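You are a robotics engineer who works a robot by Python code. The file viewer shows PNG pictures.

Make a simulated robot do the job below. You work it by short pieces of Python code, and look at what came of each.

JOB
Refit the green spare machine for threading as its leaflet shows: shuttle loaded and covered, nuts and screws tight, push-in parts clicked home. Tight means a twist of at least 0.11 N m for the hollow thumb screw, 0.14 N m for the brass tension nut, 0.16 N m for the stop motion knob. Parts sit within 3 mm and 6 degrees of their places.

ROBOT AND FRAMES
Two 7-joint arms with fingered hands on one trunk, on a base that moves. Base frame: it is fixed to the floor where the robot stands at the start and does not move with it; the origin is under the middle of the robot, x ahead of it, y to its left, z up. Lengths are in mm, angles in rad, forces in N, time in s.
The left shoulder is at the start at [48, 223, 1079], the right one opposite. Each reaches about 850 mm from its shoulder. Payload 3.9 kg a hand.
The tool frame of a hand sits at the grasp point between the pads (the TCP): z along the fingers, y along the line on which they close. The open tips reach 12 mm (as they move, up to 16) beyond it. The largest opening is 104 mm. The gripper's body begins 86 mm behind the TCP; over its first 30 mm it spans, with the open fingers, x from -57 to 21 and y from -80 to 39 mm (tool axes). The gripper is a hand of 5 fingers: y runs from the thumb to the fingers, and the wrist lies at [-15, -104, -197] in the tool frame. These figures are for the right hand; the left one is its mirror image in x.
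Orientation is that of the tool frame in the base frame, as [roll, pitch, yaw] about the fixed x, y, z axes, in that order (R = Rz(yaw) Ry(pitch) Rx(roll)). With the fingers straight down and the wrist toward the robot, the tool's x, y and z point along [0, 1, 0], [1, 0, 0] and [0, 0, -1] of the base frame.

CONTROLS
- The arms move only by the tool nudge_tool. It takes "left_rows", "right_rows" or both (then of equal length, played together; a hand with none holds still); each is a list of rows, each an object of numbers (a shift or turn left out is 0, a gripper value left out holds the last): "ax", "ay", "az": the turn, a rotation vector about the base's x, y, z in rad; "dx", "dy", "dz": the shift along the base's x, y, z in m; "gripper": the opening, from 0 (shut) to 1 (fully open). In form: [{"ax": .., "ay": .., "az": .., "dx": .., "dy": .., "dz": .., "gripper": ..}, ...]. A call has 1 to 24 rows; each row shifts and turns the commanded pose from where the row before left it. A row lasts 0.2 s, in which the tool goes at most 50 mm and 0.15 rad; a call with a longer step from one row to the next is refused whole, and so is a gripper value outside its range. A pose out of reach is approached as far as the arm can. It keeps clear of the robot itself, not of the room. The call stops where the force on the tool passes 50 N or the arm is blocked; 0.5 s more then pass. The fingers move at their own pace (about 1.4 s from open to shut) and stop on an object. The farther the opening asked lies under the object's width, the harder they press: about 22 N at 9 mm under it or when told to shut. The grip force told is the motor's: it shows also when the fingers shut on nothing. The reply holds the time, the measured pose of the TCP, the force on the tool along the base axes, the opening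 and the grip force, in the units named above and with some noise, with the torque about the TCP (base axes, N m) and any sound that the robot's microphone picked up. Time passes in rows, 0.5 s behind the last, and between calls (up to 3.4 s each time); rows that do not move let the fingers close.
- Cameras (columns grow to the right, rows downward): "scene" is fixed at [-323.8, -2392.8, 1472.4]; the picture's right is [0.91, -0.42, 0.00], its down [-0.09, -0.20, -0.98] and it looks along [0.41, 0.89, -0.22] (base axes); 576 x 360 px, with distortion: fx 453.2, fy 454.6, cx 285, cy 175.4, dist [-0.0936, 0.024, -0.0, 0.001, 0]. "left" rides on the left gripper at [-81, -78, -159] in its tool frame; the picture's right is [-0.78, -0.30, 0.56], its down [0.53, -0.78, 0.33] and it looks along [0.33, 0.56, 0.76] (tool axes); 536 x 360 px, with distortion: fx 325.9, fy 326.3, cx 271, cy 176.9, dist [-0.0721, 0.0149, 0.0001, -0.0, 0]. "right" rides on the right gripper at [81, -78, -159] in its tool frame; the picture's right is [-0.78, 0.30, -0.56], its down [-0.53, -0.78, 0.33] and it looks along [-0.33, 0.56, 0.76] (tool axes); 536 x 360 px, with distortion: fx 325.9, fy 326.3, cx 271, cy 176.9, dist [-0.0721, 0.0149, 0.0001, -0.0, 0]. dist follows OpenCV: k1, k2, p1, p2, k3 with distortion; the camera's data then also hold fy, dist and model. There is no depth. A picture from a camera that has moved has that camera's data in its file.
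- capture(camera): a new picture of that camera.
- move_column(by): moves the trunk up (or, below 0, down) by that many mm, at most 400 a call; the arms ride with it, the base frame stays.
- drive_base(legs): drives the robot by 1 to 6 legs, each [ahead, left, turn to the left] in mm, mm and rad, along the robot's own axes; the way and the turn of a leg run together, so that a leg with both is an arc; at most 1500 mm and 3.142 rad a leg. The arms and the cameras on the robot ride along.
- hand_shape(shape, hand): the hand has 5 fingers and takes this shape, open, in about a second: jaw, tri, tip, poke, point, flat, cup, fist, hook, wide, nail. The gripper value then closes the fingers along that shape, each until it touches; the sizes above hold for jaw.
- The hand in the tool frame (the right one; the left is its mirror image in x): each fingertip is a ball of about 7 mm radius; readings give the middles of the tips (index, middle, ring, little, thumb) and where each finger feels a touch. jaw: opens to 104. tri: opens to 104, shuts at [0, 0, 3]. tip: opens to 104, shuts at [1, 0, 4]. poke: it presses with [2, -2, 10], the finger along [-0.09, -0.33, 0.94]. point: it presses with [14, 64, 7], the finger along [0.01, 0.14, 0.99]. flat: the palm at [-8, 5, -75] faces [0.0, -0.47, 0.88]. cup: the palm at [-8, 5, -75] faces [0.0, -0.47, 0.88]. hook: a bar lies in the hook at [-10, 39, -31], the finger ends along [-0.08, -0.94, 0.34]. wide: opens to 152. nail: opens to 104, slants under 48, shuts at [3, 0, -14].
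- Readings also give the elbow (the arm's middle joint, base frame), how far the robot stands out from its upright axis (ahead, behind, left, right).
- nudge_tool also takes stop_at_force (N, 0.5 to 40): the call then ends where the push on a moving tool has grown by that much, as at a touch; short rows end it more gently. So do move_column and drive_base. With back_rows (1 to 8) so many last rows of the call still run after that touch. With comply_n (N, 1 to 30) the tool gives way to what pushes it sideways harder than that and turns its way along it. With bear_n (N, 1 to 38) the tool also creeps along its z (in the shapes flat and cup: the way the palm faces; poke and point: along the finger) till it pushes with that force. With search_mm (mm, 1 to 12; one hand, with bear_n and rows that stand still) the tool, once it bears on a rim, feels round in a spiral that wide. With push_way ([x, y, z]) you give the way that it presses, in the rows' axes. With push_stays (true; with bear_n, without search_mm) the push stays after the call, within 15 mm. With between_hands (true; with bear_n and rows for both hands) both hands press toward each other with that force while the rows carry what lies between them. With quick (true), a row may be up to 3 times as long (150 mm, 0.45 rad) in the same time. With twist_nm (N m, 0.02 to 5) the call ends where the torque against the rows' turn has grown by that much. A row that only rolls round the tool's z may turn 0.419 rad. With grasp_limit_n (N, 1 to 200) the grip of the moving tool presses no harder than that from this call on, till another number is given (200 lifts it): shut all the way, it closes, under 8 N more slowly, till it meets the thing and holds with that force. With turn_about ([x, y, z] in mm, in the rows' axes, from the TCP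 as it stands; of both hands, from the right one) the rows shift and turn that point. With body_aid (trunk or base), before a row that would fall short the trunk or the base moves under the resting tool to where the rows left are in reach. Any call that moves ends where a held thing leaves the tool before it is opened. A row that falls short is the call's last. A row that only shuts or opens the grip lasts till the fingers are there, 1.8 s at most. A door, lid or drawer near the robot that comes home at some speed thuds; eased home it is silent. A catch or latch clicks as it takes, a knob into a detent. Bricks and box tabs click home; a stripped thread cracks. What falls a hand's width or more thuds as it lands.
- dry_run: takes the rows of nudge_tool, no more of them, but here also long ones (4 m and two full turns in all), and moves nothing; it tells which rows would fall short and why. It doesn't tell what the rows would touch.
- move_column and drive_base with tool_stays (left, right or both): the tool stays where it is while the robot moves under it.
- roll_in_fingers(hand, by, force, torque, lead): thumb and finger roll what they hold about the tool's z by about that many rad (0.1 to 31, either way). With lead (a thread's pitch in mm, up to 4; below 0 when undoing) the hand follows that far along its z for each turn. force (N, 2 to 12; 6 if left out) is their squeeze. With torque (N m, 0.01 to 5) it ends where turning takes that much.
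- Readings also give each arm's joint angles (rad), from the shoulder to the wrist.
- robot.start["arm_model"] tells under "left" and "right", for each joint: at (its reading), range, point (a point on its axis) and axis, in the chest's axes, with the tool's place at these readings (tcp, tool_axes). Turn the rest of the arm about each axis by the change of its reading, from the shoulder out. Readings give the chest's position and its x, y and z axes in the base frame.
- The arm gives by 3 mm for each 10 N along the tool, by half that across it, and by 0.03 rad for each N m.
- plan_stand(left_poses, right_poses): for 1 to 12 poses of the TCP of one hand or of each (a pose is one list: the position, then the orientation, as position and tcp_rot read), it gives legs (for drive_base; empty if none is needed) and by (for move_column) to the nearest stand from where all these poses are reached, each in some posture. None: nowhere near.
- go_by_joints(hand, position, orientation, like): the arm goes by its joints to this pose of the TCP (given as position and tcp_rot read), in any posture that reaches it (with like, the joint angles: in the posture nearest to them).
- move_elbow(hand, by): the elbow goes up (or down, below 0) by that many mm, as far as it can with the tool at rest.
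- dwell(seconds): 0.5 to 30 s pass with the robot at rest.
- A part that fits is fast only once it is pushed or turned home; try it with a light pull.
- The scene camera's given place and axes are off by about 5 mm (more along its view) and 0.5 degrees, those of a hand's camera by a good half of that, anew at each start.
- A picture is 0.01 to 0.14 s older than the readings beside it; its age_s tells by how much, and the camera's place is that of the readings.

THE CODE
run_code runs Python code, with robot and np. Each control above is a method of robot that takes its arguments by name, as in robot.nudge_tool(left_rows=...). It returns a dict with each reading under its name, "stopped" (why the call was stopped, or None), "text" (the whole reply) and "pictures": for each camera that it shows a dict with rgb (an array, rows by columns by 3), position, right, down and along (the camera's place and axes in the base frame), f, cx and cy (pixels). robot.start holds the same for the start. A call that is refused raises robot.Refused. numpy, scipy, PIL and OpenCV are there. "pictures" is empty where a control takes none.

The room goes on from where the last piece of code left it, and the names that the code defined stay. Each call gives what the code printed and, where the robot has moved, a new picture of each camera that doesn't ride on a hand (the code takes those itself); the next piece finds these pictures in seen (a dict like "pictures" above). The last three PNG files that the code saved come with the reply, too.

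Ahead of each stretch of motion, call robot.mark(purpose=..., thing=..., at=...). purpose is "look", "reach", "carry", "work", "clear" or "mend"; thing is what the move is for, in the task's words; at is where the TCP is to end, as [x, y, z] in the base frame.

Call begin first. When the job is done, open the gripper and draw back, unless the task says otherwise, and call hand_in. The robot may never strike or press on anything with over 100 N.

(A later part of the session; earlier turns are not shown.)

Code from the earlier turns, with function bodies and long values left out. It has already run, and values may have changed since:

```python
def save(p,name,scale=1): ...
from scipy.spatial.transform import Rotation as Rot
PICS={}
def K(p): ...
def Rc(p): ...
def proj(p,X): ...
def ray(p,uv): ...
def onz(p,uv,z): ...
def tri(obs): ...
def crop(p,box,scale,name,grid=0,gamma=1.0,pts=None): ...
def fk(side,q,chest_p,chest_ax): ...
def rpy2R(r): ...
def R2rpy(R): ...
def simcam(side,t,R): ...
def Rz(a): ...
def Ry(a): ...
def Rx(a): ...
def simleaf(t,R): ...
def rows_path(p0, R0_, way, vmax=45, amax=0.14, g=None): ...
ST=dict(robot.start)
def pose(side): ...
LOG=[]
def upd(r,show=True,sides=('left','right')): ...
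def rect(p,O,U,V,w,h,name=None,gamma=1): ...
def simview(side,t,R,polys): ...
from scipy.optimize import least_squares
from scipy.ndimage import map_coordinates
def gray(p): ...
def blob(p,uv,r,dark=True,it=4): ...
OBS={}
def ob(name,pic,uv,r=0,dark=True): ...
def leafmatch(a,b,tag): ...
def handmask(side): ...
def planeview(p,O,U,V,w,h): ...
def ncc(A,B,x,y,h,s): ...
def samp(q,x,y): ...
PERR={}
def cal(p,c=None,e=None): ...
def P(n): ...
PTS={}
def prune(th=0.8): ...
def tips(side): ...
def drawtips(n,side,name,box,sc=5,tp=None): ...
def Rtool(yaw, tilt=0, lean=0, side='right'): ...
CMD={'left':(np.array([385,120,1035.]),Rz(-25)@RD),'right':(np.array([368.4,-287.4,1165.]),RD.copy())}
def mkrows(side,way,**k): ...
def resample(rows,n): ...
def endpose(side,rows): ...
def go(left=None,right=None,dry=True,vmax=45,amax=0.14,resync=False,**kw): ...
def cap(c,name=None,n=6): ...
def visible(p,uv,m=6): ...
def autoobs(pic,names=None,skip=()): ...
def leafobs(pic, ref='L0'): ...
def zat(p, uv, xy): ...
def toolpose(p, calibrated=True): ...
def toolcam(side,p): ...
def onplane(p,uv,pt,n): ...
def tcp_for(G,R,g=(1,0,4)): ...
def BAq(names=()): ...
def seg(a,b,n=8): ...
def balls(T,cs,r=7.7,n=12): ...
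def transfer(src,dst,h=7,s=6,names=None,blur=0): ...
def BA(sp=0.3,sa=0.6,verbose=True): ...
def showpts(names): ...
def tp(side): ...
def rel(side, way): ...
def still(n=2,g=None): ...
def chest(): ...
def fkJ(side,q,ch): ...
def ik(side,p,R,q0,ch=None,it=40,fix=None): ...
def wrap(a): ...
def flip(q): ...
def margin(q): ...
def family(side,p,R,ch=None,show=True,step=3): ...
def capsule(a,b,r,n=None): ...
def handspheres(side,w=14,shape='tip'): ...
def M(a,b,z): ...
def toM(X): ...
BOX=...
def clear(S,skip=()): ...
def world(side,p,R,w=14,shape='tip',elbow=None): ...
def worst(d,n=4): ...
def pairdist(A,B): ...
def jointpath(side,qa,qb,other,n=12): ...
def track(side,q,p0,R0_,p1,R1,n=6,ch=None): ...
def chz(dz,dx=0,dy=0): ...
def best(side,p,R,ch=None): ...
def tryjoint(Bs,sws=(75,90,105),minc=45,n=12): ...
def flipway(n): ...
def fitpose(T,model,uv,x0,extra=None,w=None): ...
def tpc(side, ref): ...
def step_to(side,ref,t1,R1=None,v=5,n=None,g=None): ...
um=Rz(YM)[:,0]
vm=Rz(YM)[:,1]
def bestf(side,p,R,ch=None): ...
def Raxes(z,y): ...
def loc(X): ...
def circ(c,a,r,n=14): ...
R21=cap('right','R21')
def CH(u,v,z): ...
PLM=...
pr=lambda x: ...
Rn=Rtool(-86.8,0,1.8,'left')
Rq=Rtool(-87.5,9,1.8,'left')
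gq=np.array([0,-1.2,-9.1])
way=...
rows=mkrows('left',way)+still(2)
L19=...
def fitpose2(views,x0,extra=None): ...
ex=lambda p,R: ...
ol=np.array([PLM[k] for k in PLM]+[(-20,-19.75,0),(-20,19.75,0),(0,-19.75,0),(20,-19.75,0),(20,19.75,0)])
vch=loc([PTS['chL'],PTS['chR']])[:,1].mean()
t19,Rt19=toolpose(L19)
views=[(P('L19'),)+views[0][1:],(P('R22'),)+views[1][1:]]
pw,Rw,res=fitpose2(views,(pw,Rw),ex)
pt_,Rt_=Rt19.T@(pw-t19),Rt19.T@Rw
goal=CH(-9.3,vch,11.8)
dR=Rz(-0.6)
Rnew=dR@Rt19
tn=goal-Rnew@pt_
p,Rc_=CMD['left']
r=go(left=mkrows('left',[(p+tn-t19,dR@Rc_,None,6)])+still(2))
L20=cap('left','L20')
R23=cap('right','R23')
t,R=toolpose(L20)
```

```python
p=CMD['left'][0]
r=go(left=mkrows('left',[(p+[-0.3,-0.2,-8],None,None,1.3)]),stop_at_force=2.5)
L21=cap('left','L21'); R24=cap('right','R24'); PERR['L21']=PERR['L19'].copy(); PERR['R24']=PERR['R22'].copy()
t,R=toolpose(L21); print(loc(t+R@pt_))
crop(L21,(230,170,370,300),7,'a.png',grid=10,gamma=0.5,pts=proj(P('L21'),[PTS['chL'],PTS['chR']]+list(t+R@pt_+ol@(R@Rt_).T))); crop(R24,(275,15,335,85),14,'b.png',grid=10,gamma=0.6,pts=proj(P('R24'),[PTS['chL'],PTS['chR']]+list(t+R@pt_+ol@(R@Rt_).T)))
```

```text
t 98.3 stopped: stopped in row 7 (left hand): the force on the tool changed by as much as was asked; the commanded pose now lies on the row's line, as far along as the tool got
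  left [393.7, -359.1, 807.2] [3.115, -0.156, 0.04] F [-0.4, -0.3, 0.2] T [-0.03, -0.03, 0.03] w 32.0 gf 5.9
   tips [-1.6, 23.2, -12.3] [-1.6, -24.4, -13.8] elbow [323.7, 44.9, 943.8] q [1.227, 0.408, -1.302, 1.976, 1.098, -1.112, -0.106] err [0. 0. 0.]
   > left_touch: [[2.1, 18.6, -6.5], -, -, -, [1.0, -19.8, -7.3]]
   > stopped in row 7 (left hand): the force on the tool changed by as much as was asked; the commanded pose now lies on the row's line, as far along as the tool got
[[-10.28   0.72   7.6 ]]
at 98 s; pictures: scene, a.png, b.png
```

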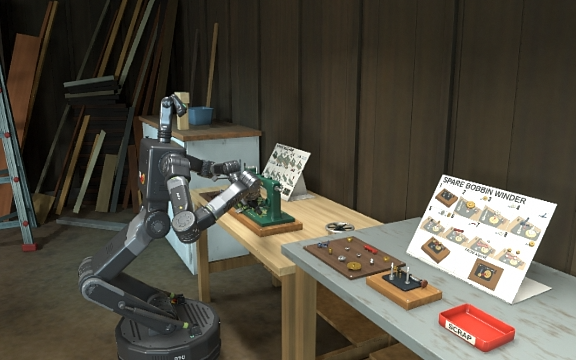

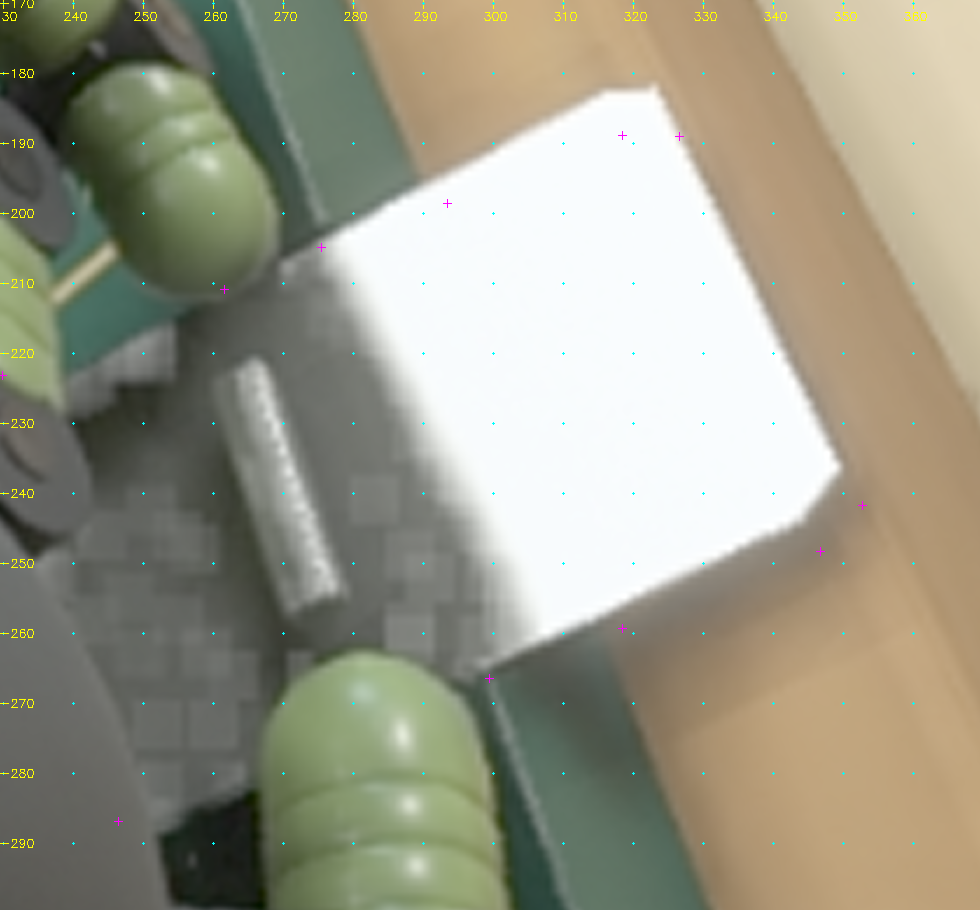

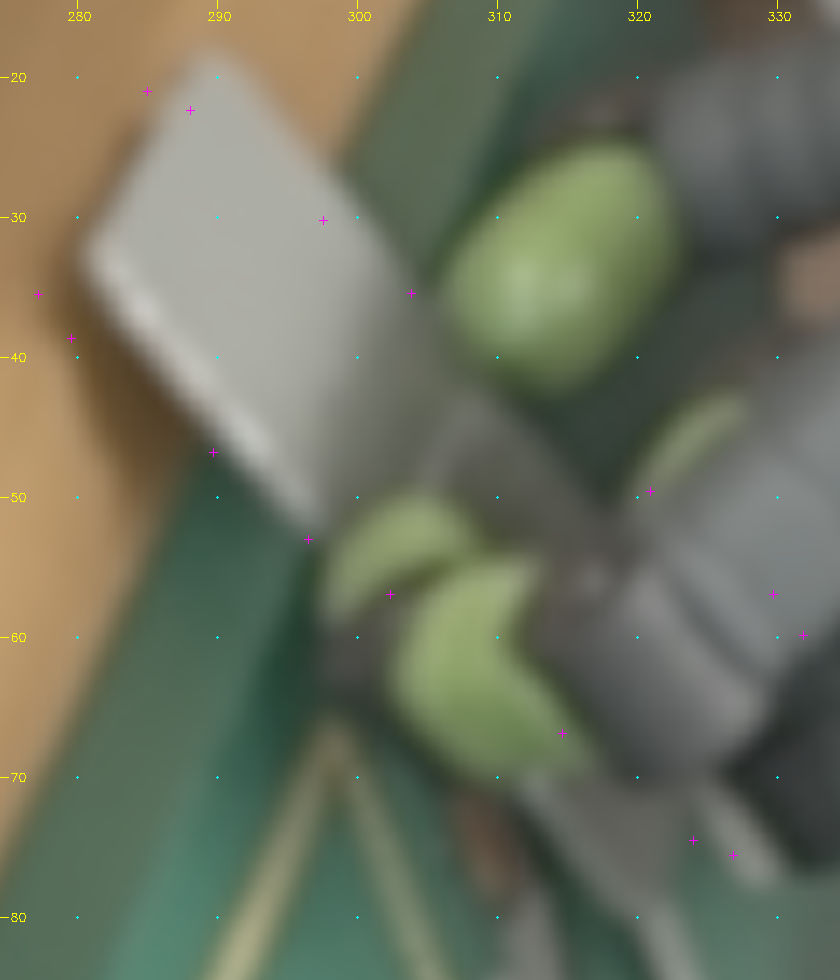

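```python
def edgefit(p,A,B,n=12,w=3.0,sign=0):
    # measured image points of the edge near the projected 3D segment A-B, and offsets
    X=np.linspace(A,B,n); q=proj(p,X); d=q[-1]-q[0]; d/=np.linalg.norm(d); nn=np.array([-d[1],d[0]]); g=gray(p); s=np.arange(-w,w+.01,.1); out=[]
    for u in q:
        v=np.mean([map_coordinates(g,[u[1]+s*nn[1]+k*d[1],u[0]+s*nn[0]+k*d[0]],order=3) for k in(-1,0,1)],0); gr=np.gradient(v); gr=np.abs(gr) if sign==0 else gr*sign
        out.append(s[gr.argmax()])
    return np.array(out),nn
# front top edge of the bed and gold line fix the picture's pose
for k in ['L20','L21']:
    print(k,proj(P(k),[PTS['gFR'],PTS['wrivFR']]),blob(PICS[k],proj(P(k),PTS['wrivFR'])[0],3,False))
crop(L21,(222,85,242,105),20,'b.png',grid=5,pts=proj(P('L21'),PTS['gFR']))
t21,Rt21=toolpose(L21)
ex=lambda p,R:[((p-t21)@Rt21[:,1]+0.6)/0.7,(R[:,1]@Rt21[:,0])/0.03]
views=[(P('L21'),[PLM[k] for k in ['a','a2','b','b2']]+[(0,-10.5,2.3),(0,10.5,2.3)],[(323.3,182),(315.8,182.3),(349.7,236.5),(343.8,244),(263.7,222),(274.8,255)],0.4),
       (P('R24'),[PLM['a'],PLM['b'],PLM['b2']],[(280.5,32.5),(288.3,17.7),(291,18.5)],0.6)]
pw,Rw,res=fitpose2(views,(CH(-10,0,8),Rz(3)@Ry(-22)),ex); print(loc(pw),Rot.from_matrix(Rw).as_euler('ZYX',degrees=True),res)
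s=(-18-loc(pw)[0,0])/(Rw[:,0]@um); print('top at the edge',loc(pw+s*Rw[:,0]))
crop(L21,(262,190,315,285),11,'a.png',grid=5,gamma=0.5,pts=proj(P('L21'),[PTS['chL'],PTS['chR']]))
```

```text
L20 [[226.51  89.49]
 [232.85   9.51]] (232.78, 9.9)
L21 [[220.66  89.16]
 [228.42   8.98]] (228.26, 6.83)
[[-9.73 -0.17  7.25]] [  2.58 -21.27  -0.25] [ 1.    0.08 -0.69  0.69  0.65 -0.24  0.27 -0.84  0.17 -0.25 -0.54  0.72  1.02 -0.82  0.66  0.36  0.58  2.13  1.22 -0.14]
top at the edge [[-18.    -0.11   4.03]]
at 98 s; pictures: b.png, a.png
```

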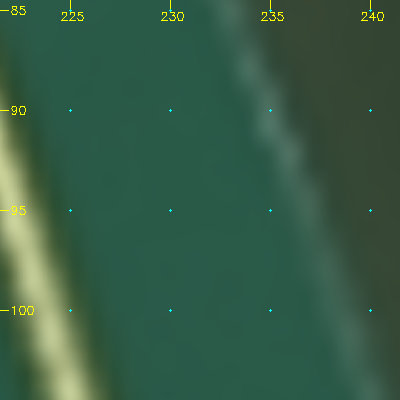

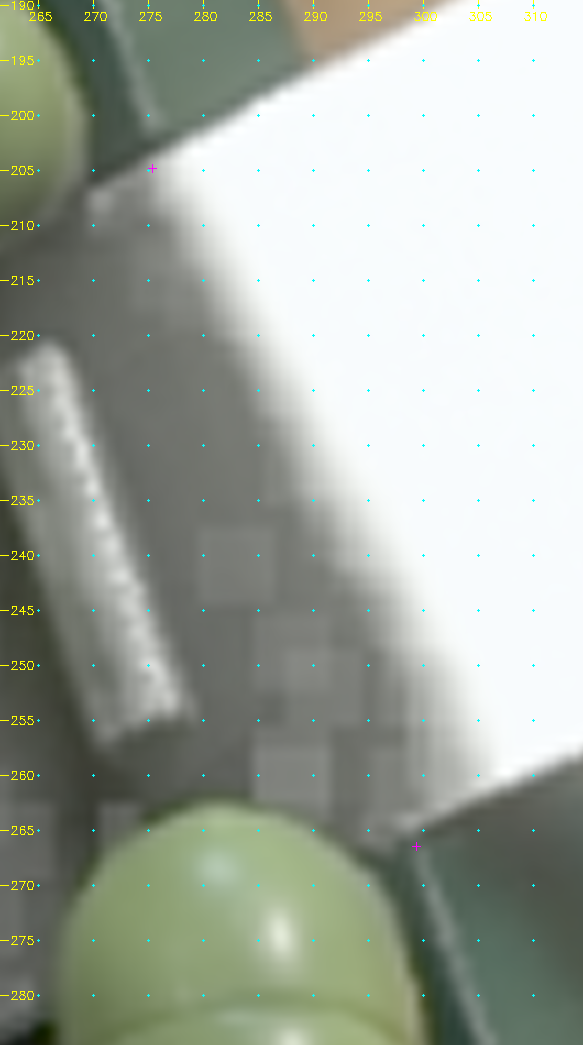

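```python
robot.mark(purpose='clear',thing='slide plate',at=(pose('left')[0]+[0,0,14]).tolist())
r=go(left=[{'dx':0.001,'dz':0.0002},{'gripper':0.44},{'dz':0.004},{'dz':0.010}]+still(2),dry=False)
L22=cap('left','L22'); R25=cap('right','R25'); PERR['L22']=PERR['L19'].copy(); PERR['R25']=PERR['R22'].copy()
crop(L22,(220,170,380,330),6.5,'a.png',grid=10,gamma=0.6); crop(R25,(275,10,345,100),11,'b.png',grid=10,gamma=0.6)
```

```text
t 100.4 stopped: None
  left [397.0, -359.9, 820.9] [3.115, -0.156, 0.04] F [0.6, 0.0, -0.6] T [0.04, -0.01, -0.03] w 46.1 gf 0.1
   tips [-1.1, 29.9, -13.8] [-1.4, -31.3, -13.5] elbow [329.2, 45.3, 949.2] q [1.251, 0.401, -1.283, 1.977, 1.124, -1.134, -0.099] err [ 2.3 -0.8 -0.5]
   > left_mean force: [-0.16, 0.1, 0.22]
   > right_mean force: [0.14, 0.14, 0.16]
at 100 s; pictures: scene, a.png, b.png
```

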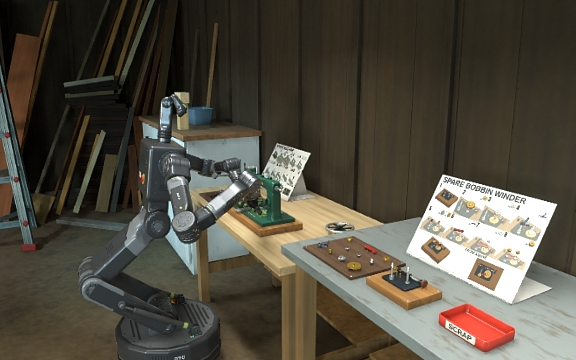

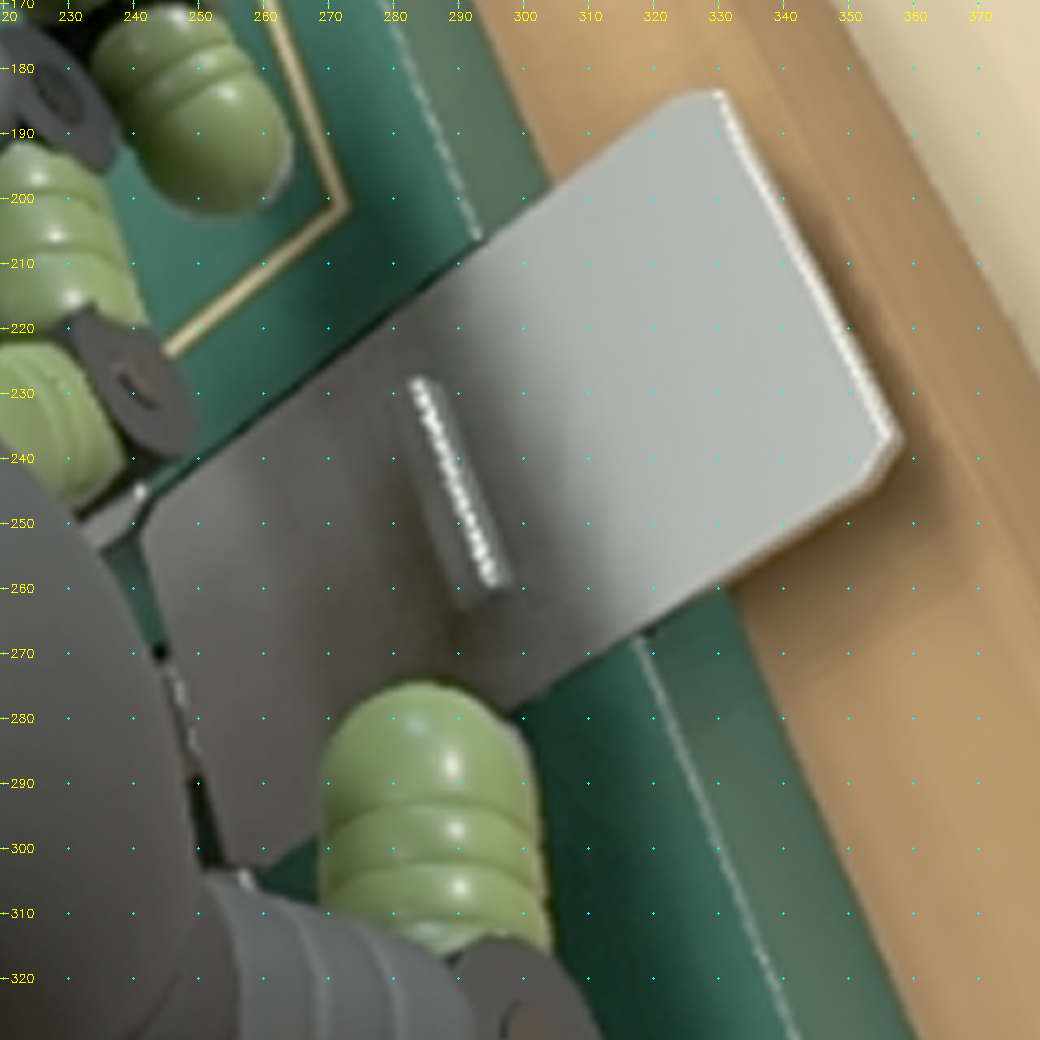

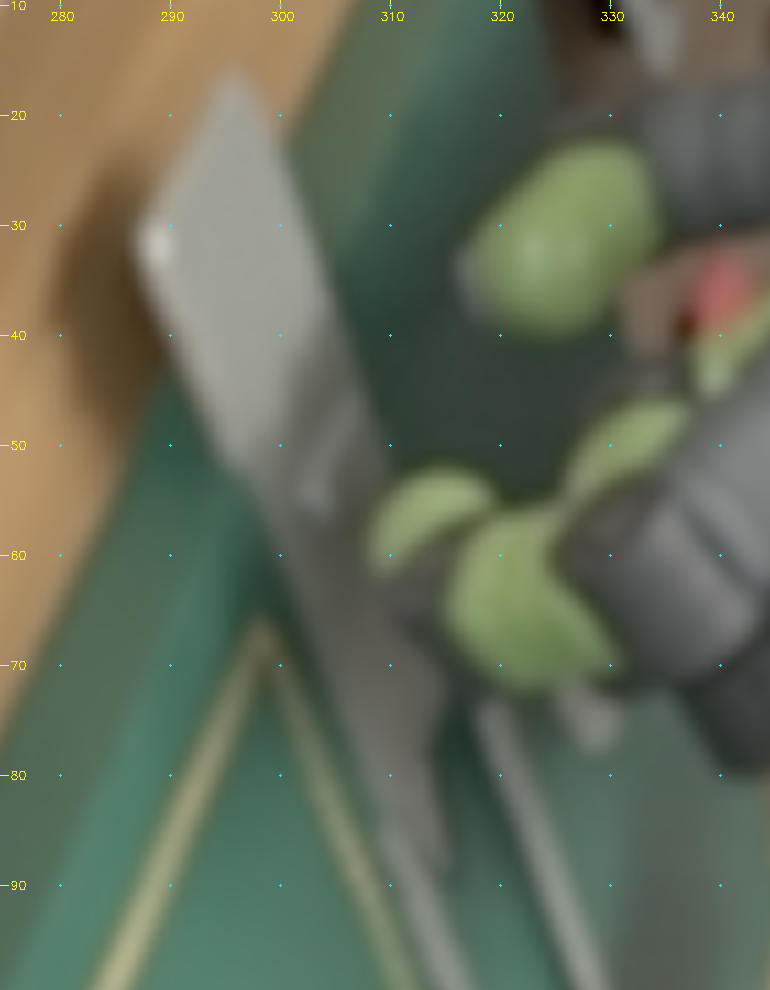

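```python
ob('gFL','L22',(271.5,201.3)); ob('chR','L22',(293.5,206.5)); ob('chL','L22',(317.5,267.3)); ob('wrivFR','L22',tuple(proj(P('L22'),PTS['wrivFR'])[0]),3.5,False); BA(verbose=False)
pk0=(PTS['pkL']+PTS['pkR'])/2
pw,Rw,res=fitpose2([(P('L22'),[PLM[k] for k in ['a','a2','b','b2','c2','c']],[(330.3,183.5),(323.5,184.5),(357,236.5),(351.5,243.5),(245,246),(241.2,252.5)],0.4),(P('R25'),[PLM['a'],PLM['b']],[(287.7,30),(295.5,15.5)],0.7)],(CH(-8,0,2.5),Rz(3)))
print(loc(pw),Rot.from_matrix(Rw).as_euler('ZYX',degrees=True),res)
Rpu=Rtool(-87,55,0,'left'); gt=np.array([-0.8,-1.5,3.5])
for u in (4,45,86): print(u,worst(clear(world('left',CH(u,0,10.5)-Rpu@gt,Rpu,0,'tip',elbow=np.array([300,34,890.])),()),4))
```

```text
left [-1.79 -2.86  3.74 -3.47 -4.55  3.65] sd [0.51 0.54 0.64 1.07 0.95 0.79]
right [ 3.51 -0.39  2.57  4.22  0.7  -1.55] sd [0.57 0.33 0.57 0.74 0.77 0.69]
L22 4 rms 0.36 [ 0.14  0.7   0.12 -0.78  0.09 -0.13]
[[-6.22  0.4   2.31]] [ 3.23 -0.46  2.05] [ 0.57 -1.32  0.18  0.19 -0.71 -0.84  0.72  1.46 -0.64  0.96  0.47 -0.64  0.33  1.29  0.87  0.91]
4 [('bed', 1), ('wood', 17), ('table', 43), ('head', 53)]
45 [('bed', 1), ('wood', 17), ('head', 30), ('arm', 36)]
86 [('bed', 1), ('head', 13), ('arm', 13), ('wood', 17)]
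at 100 s; pictures: none, as the robot has not moved
```

```python
robot.mark(purpose='work',thing='slide plate',at=(CH(85,0,10)-Rpu@gt).tolist())
t,R=toolpose(L22); off=CMD['left'][0]-t; dRc=CMD['left'][1]@R.T
r=go(left=mkrows('left',[(t+off+[0,0,16],dRc@Rtool(-87,22,1,'left'),None,10),(CH(2,0,36)-Rpu@gt+off,dRc@Rpu,None,10)]))
r=upd(robot.hand_shape(shape='tip',hand='left'),sides=('left',))
r=go(left=[{'gripper':0.0}]+mkrows('left',[(CH(5,0.3,13)-Rpu@gt+off,None,0.0,8)])+still(1))
L23=cap('left','L23'); R26=cap('right','R26'); PERR['R26']=PERR['R22'].copy()
t,R=tp('left'); print(loc(t+L23['tips'][[0,4]]@R.T))
crop(R26,(275,10,345,100),11,'b.png',grid=10,gamma=0.6,pts=proj(P('R26'),t+L23['tips'][[0,4]]@R.T))
```

```text
t 102.3 stopped: None
  left [401.7, -361.6, 849.4] [-3.134, -0.958, 0.043] F [-0.9, -0.2, 0.5] T [-0.02, -0.03, 0.03] w 46.1 gf 0.1
   tips [-1.1, 29.9, -13.8] [-1.4, -31.3, -13.5] elbow [324.8, 26.2, 929.1] q [1.211, 0.349, -1.564, 2.299, 0.093, -1.347, 0.068] err [ 2.07 -2.36 -1.03]
t 103.2 stopped: None
  left [403.0, -361.5, 849.7] [-3.132, -0.954, 0.041] F [-0.1, 0.0, -0.3] T [-0.01, 0.0, 0.0] w 97.0 gf 0.0
t 109.6 stopped: None
  left [404.3, -358.0, 828.1] [-3.139, -0.963, 0.047] F [-0.1, 0.4, -0.6] T [-0.03, -0.01, -0.01] w 65.3 gf 0.1
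   tips [-0.7, 45.0, 6.4] [-0.5, -21.5, 2.9] elbow [317.1, 29.3, 918.5] q [1.166, 0.374, -1.599, 2.269, 0.019, -1.292, 0.075] err [1.69 0.79 0.67]
[[  8.25 -43.71  12.27]
 [  5.74  22.8   14.61]]
at 111 s; pictures: scene, b.png
```

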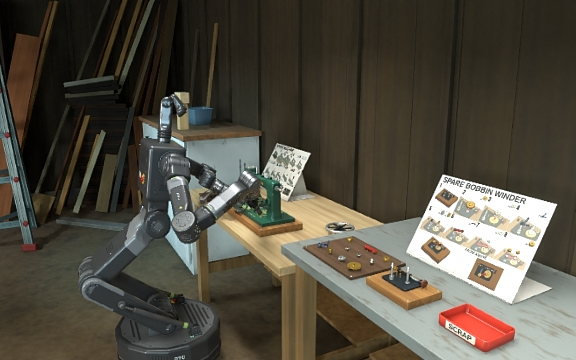

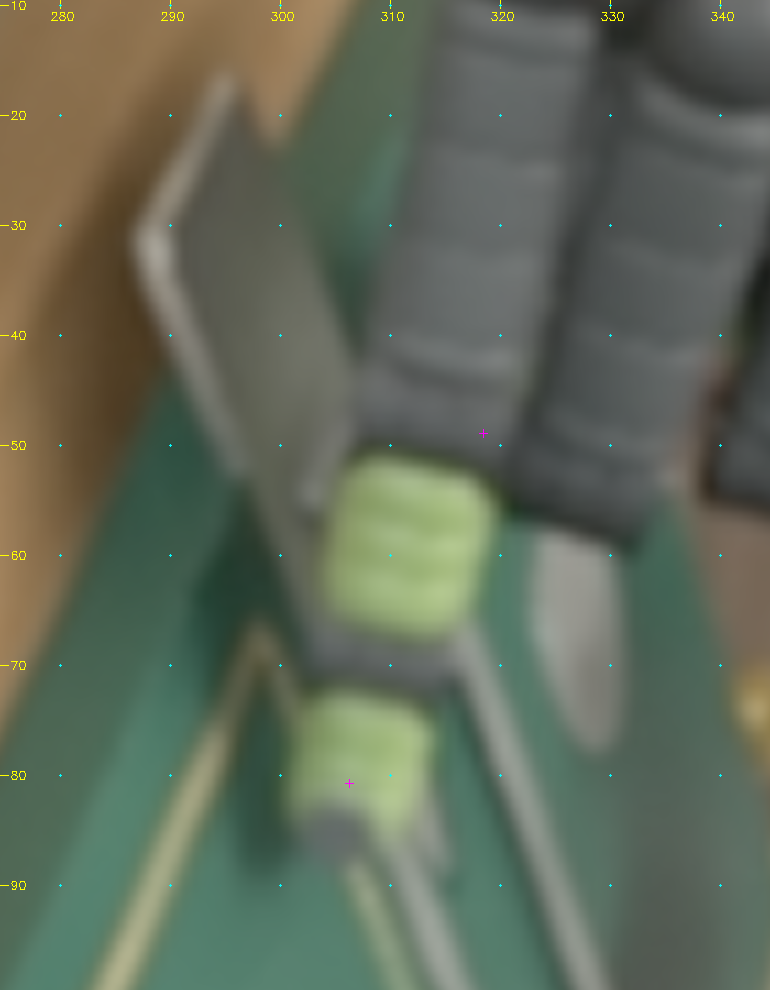

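```python
print(LOG[-1])
r=go(left=[{'gripper':0.0}]+still(1),grasp_limit_n=12,dry=False)
L23=cap('left','L23'); R26=cap('right','R26')
t,R=tp('left'); print(loc(t+L23['tips'][[0,4]]@R.T))
crop(R26,(275,10,345,100),9,'b.png',grid=10,gamma=0.6,pts=proj(P('R26'),t+L23['tips'][[0,4]]@R.T)); crop(L23,(220,170,380,330),5,'a.png',grid=10,gamma=0.6)
```

```text
clock: 109.6
left_position: [404.3, -358.0, 828.1]
left_tcp_rot: [-3.139, -0.963, 0.047]
left_wrist_force: [-0.1, 0.4, -0.6]
left_ft_torque: [-0.03, -0.01, -0.01]
left_grip_width: 65.3
left_gripper_force: 0.1
left_shape: tip
left_fingertips: [[-0.7, 45.0, 6.4], [9.0, -3.8, -47.6], [24.1, -7.5, -55.6], [36.0, -8.2, -63.3], [-0.5, -21.5, 2.9]]
left_joint angles: [1.166, 0.374, -1.599, 2.269, 0.019, -1.292, 0.075]
left_elbow: [317.1, 29.3, 918.5]
right_position: [363.8, -655.3, 875.4]
right_tcp_rot: [3.137, 0.527, -3.099]
right_wrist_force: [1.1, 0.0, 0.1]
right_ft_torque: [0.0, 0.02, 0.0]
right_grip_width: 20.6
right_gripper_force: 0.0
right_shape: tip
right_fingertips: [[-0.2, 16.7, 4.4], [-8.5, -4.3, -46.8], [-25.5, -7.1, -56.4], [-37.0, -7.0, -62.4], [-0.1, -18.2, 3.0]]
right_joint angles: [-0.134, 0.993, 0.621, 2.117, -1.368, 1.491, 1.665]
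right_elbow: [18.1, -792.9, 911.0]
left joints allow a turn about the tool's z of: [2.793, -2.094]
trunk travel left (down, up): [-200.0, 191.0]
robot x, y, heading: [1.2, -285.7, -0.007]
stands out: [422.0, 415.0, 384.0, 575.0]
chest position: [8.4, -292.5, 1084.1]
chest axes: [[0.9913, -0.0029, -0.1313], [0.0031, 1.0, 0.0017], [0.1313, -0.0021, 0.9913]]
t 113.8 stopped: None
  left [404.2, -358.0, 828.3] [-3.139, -0.963, 0.047] F [0.9, -0.3, 0.0] T [0.02, -0.01, 0.02] w 32.1 gf 0.1
   tips [-0.6, 42.3, 3.7] [0.3, -4.5, 2.6] elbow [317.1, 29.3, 918.5] q [1.166, 0.374, -1.599, 2.269, 0.021, -1.292, 0.075] err [1.59 0.79 0.87]
   > left_mean force: [0.04, -0.05, 0.28]
   > right_mean force: [-0.06, -0.21, 0.05]
[[  6.1  -41.01  13.9 ]
 [  5.88   5.79  15.4 ]]
at 115 s; pictures: scene, b.png, a.png
```

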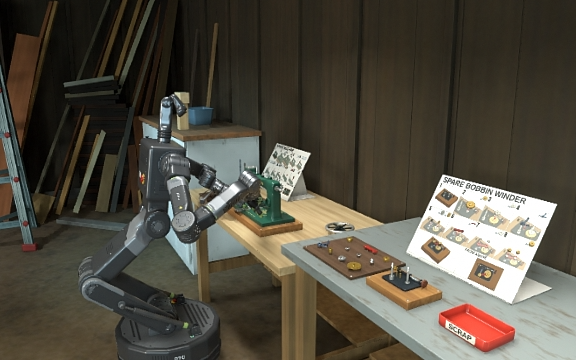

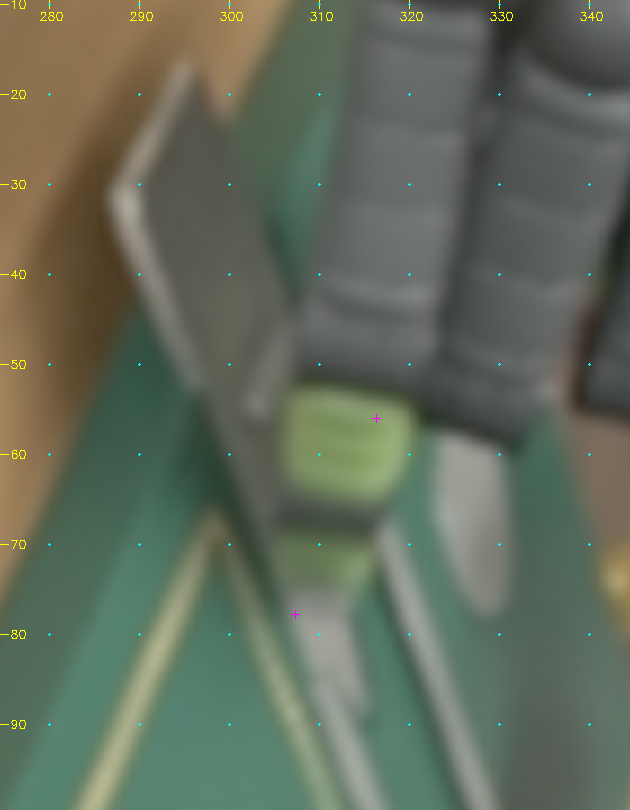

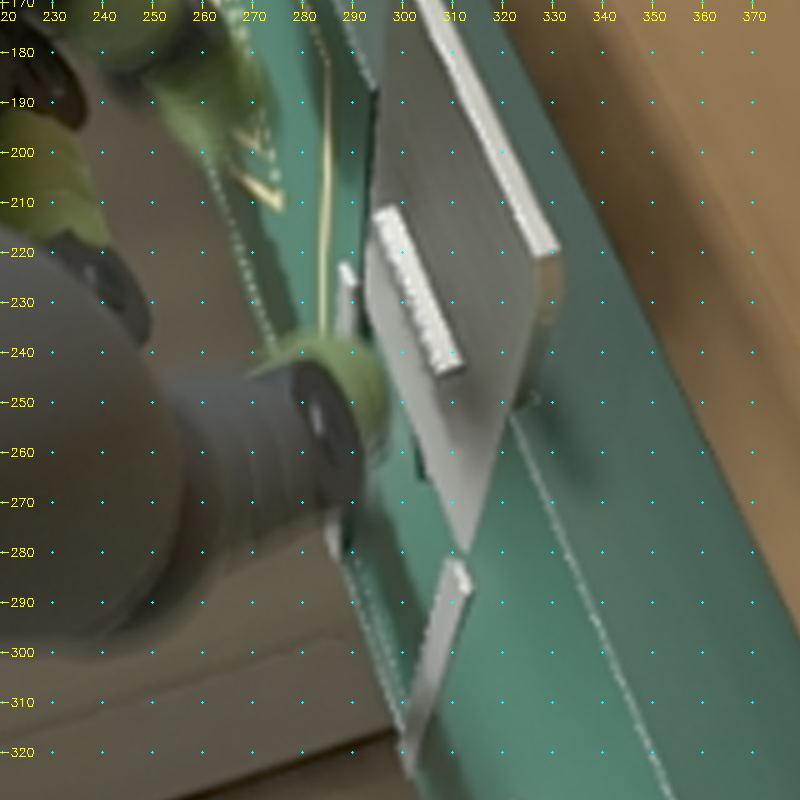

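```python
r=upd(robot.dwell(seconds=0.5),sides=('left',)); print(r['left_fingertips'],r.get('left_touch'))
L23=cap('left','L23'); crop(L23,(180,120,380,330),5,'a.png',grid=10,gamma=0.6)
t,R=tp('left'); print(loc(t+L23['tips'][[0,4]]@R.T))
```

```text
t 116.3 stopped: None
  left [404.2, -358.0, 828.3] [-3.139, -0.963, 0.047] F [-0.1, 0.6, -0.8] T [0.03, 0.0, -0.01] w 2.5 gf 0.0
[[-1.9, 4.6, 3.0], [8.9, -3.0, -47.3], [25.8, -6.2, -56.6], [36.1, -8.7, -62.3], [0.1, -8.1, 1.7]] None
[[ 4.92 -3.28 13.34]
 [ 5.05  9.42 15.75]]
at 116 s; pictures: scene, a.png
```

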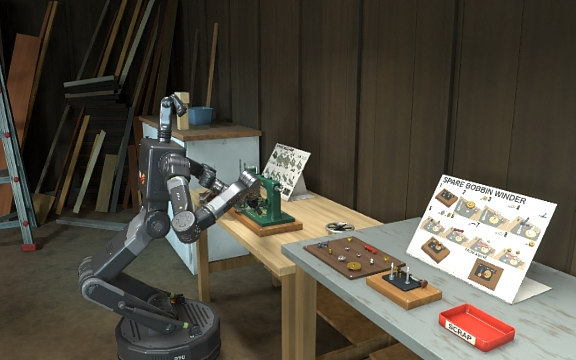

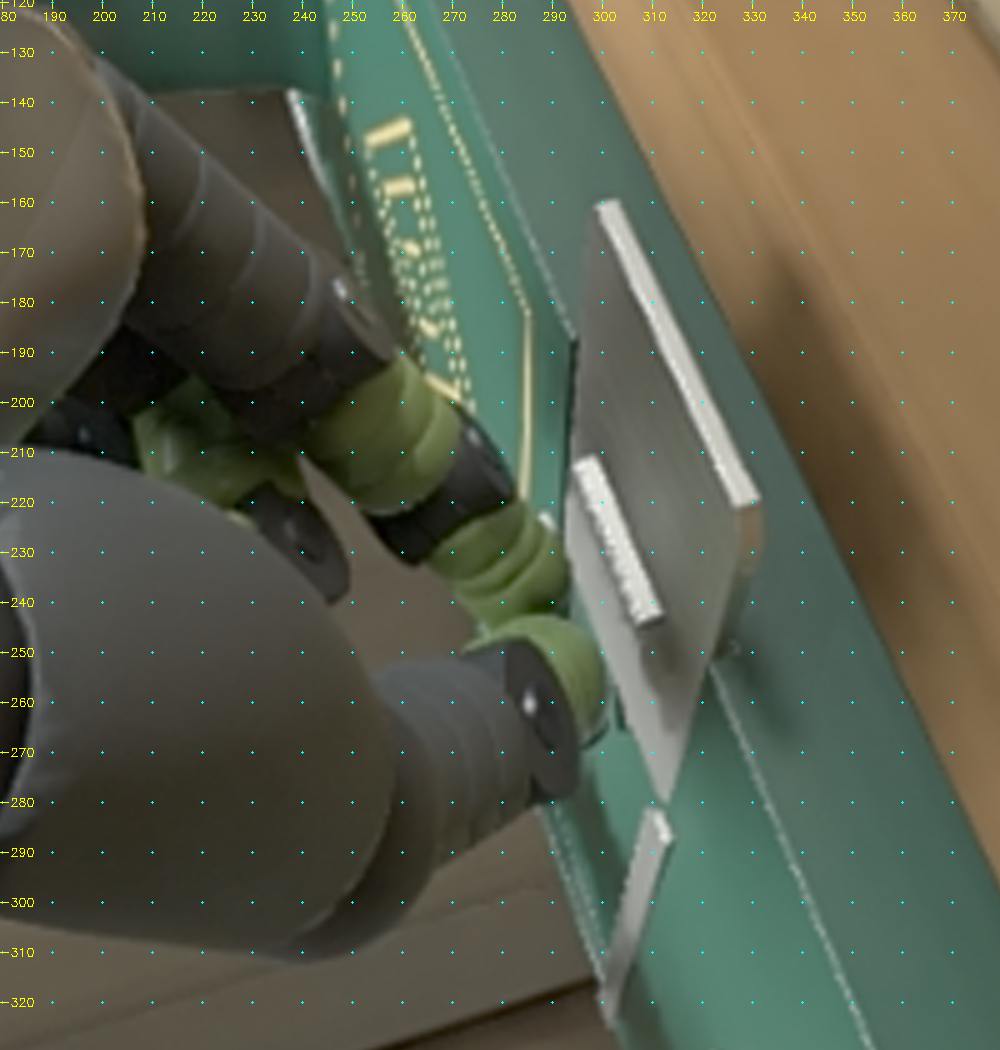

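```python
def lin(d,n,**k): return [dict(dx=float(d[0]/n/1000),dy=float(d[1]/n/1000),dz=float(d[2]/n/1000),**k) for _ in range(n)]
rows=lin(-2.3*vm+[0,0,-2],2)+still(2)+lin(9*um,3)+lin(20*um,3)
r=go(left=rows,bear_n=4,push_way=[0,0,-1])
L24=cap('left','L24'); R27=cap('right','R27'); PERR['R27']=PERR['R22'].copy()
t,R=tp('left'); print(loc(t+L24['tips'][[0,4]]@R.T))
crop(R27,(275,10,345,110),9,'b.png',grid=10,gamma=0.6); crop(L24,(220,140,380,330),5,'a.png',grid=10,gamma=0.6)
```

```text
t 118.8 stopped: None
  left [432.2, -359.0, 822.2] [3.142, -0.965, 0.047] F [-1.0, 0.0, 4.2] T [-0.02, -0.03, 0.0] w 0.0 gf 11.9
   tips [-2.6, 2.8, 3.8] [0.9, -6.6, 4.0] elbow [317.9, 41.0, 925.0] q [1.18, 0.393, -1.576, 2.187, 0.051, -1.189, 0.056] err [0. 0. 0.]
[[32.06 -4.75  5.54]
 [34.26  4.64  8.31]]
at 119 s; pictures: scene, b.png, a.png
```

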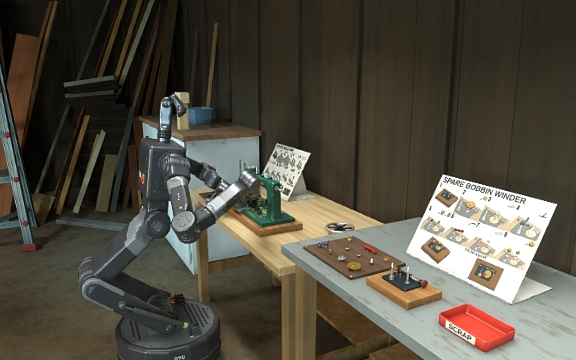

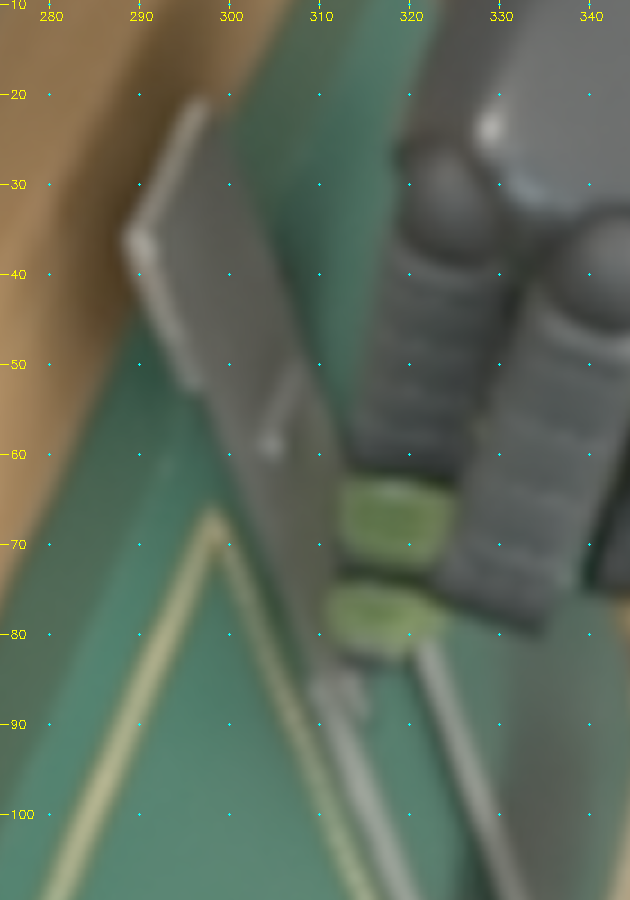

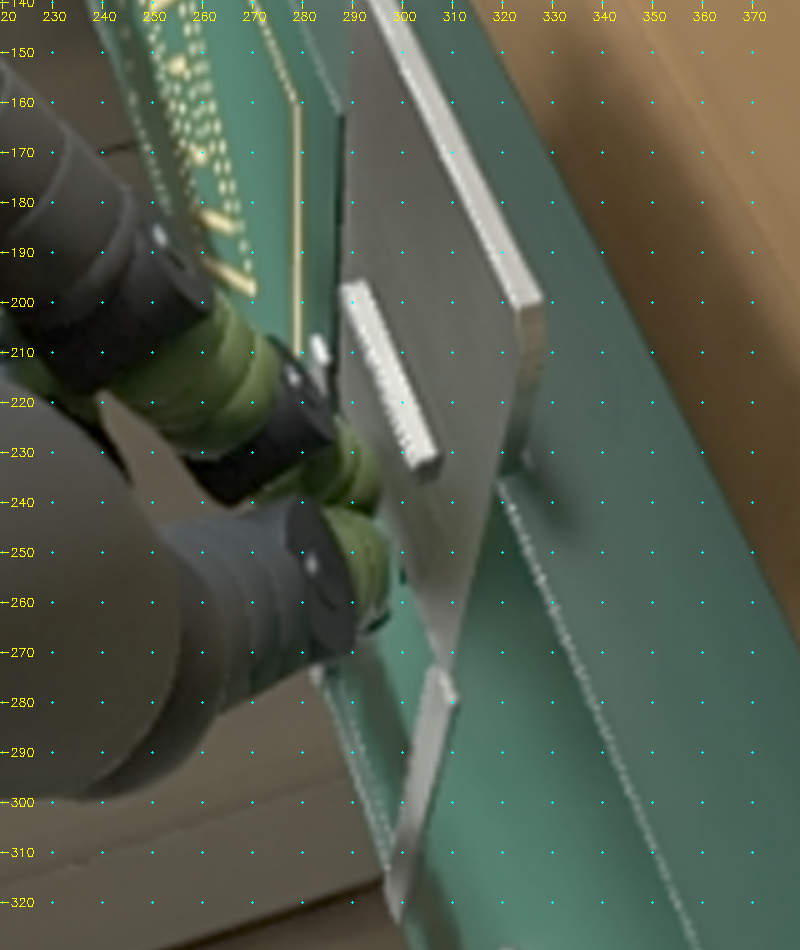

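```python
print(LOG[-1])
save(L24,'a.png',2); crop(R27,(220,0,400,140),6,'b.png',grid=10,gamma=0.6); S2=cap('scene','S2'); crop(S2,(170,140,310,250),8,'c.png',gamma=0.7)
print(worst(clear(world('left',t,R,0,'tip',elbow=np.array(ST['left_elbow'])),()),5))
```

```text
clock: 118.8
left_position: [432.2, -359.0, 822.2]
left_tcp_rot: [3.142, -0.965, 0.047]
left_wrist_force: [-1.0, 0.0, 4.2]
left_ft_torque: [-0.02, -0.03, 0.0]
left_grip_width: 0.0
left_gripper_force: 11.9
left_shape: tip
left_fingertips: [[-2.6, 2.8, 3.8], [9.3, -4.3, -52.9], [24.7, -5.7, -61.2], [36.0, -7.7, -65.9], [0.9, -6.6, 4.0]]
left_joint angles: [1.18, 0.393, -1.576, 2.187, 0.051, -1.189, 0.056]
left_elbow: [317.9, 41.0, 925.0]
right_position: [363.3, -655.2, 874.9]
right_tcp_rot: [3.137, 0.527, -3.099]
right_wrist_force: [0.1, -0.1, -0.2]
right_ft_torque: [-0.02, -0.04, 0.0]
right_grip_width: 20.6
right_gripper_force: 0.1
right_shape: tip
right_fingertips: [[-0.2, 16.7, 4.4], [-8.5, -4.3, -46.8], [-25.5, -7.1, -56.4], [-37.0, -7.0, -62.4], [-0.1, -18.2, 3.0]]
right_joint angles: [-0.134, 0.993, 0.621, 2.117, -1.368, 1.491, 1.665]
right_elbow: [18.1, -792.9, 911.0]
left joints allow a turn about the tool's z of: [2.967, -2.094]
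trunk travel left (down, up): [-200.0, 191.0]
robot x, y, heading: [1.2, -285.7, -0.007]
stands out: [450.0, 415.0, 385.0, 575.0]
chest position: [8.0, -292.5, 1084.1]
chest axes: [[0.9914, -0.0029, -0.1309], [0.0031, 1.0, 0.0017], [0.1308, -0.0021, 0.9914]]
[('bed', -3), ('wood', 13), ('head', 37), ('table', 39), ('arm', 46)]
at 119 s; pictures: a.png, b.png, c.png
```

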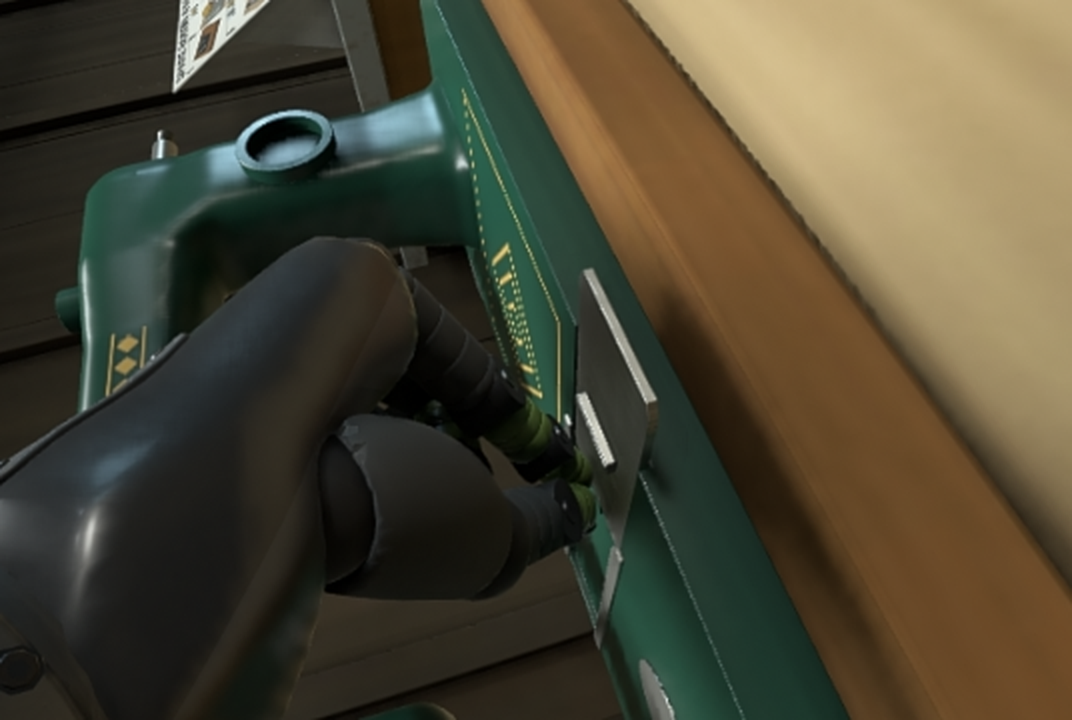

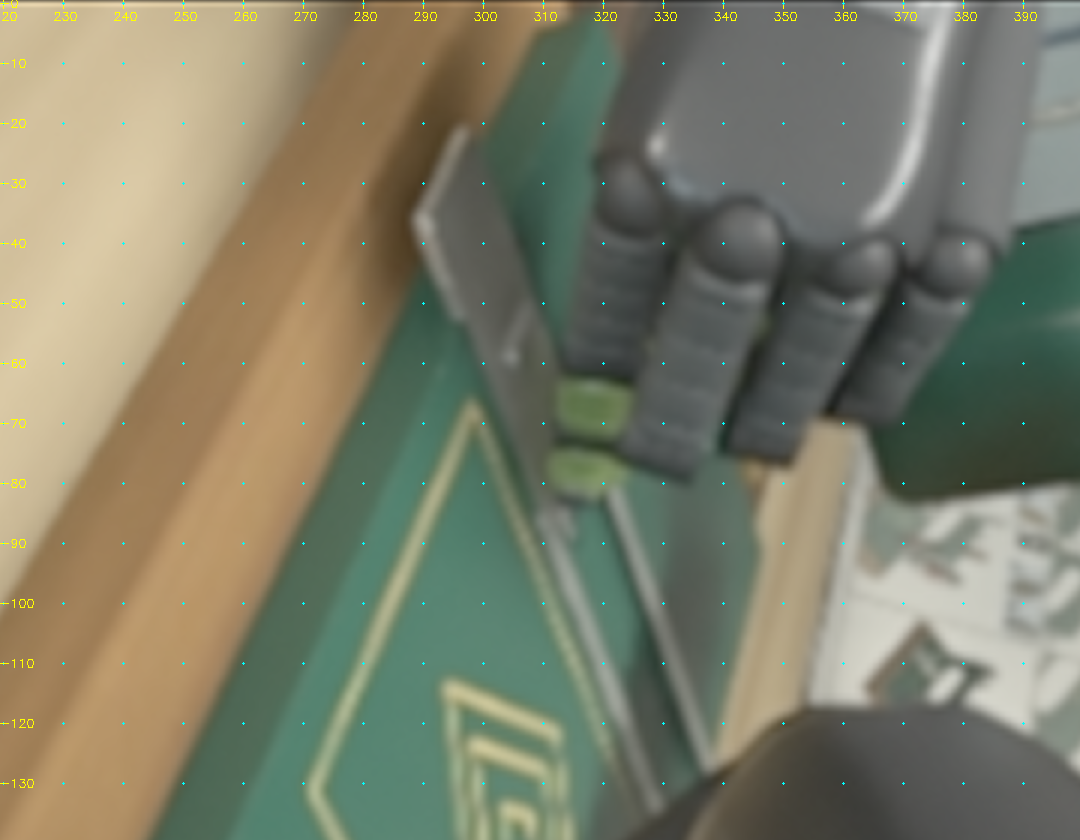

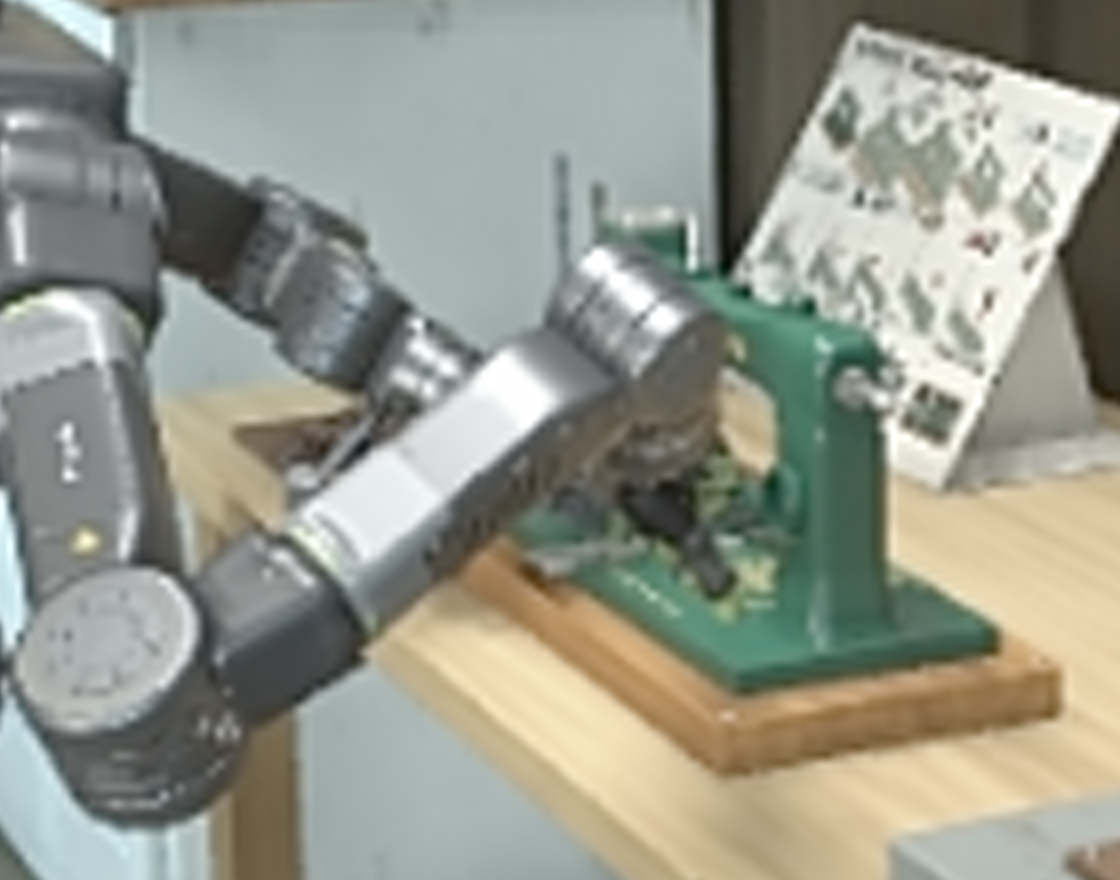

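```python
r=go(left=lin(5*um,2)+still(1),bear_n=4,push_way=[0,0,-1],dry=False)
R28=cap('right','R28'); L25=cap('left','L25')
g0=gray(R27).astype(np.float32); g1=gray(R28).astype(np.float32)
for uv in [(290,36),(305,58),(298,67)]: print(uv,np.round(np.array(ncc(g0,g1,uv[0],uv[1],4,8)[:2])-uv,2))
crop(L25,(260,140,350,300),6,'a.png',grid=10,gamma=0.6)
```

```text
t 120.0 stopped: None
  left [438.7, -358.2, 822.7] [-3.139, -0.963, 0.047] F [-0.4, 0.1, 0.7] T [0.01, -0.02, -0.01] w 0.0 gf 12.3
   tips [-3.2, 1.8, 4.1] [3.6, -4.2, 2.9] elbow [317.4, 37.4, 925.3] q [1.189, 0.394, -1.569, 2.173, 0.066, -1.176, 0.051] err [0. 0. 0.]
(290, 36) [-0.11 -0.82]
(305, 58) [-0.08 -0.73]
(298, 67) [-0.04 -0.2 ]
at 121 s; pictures: scene, a.png
```

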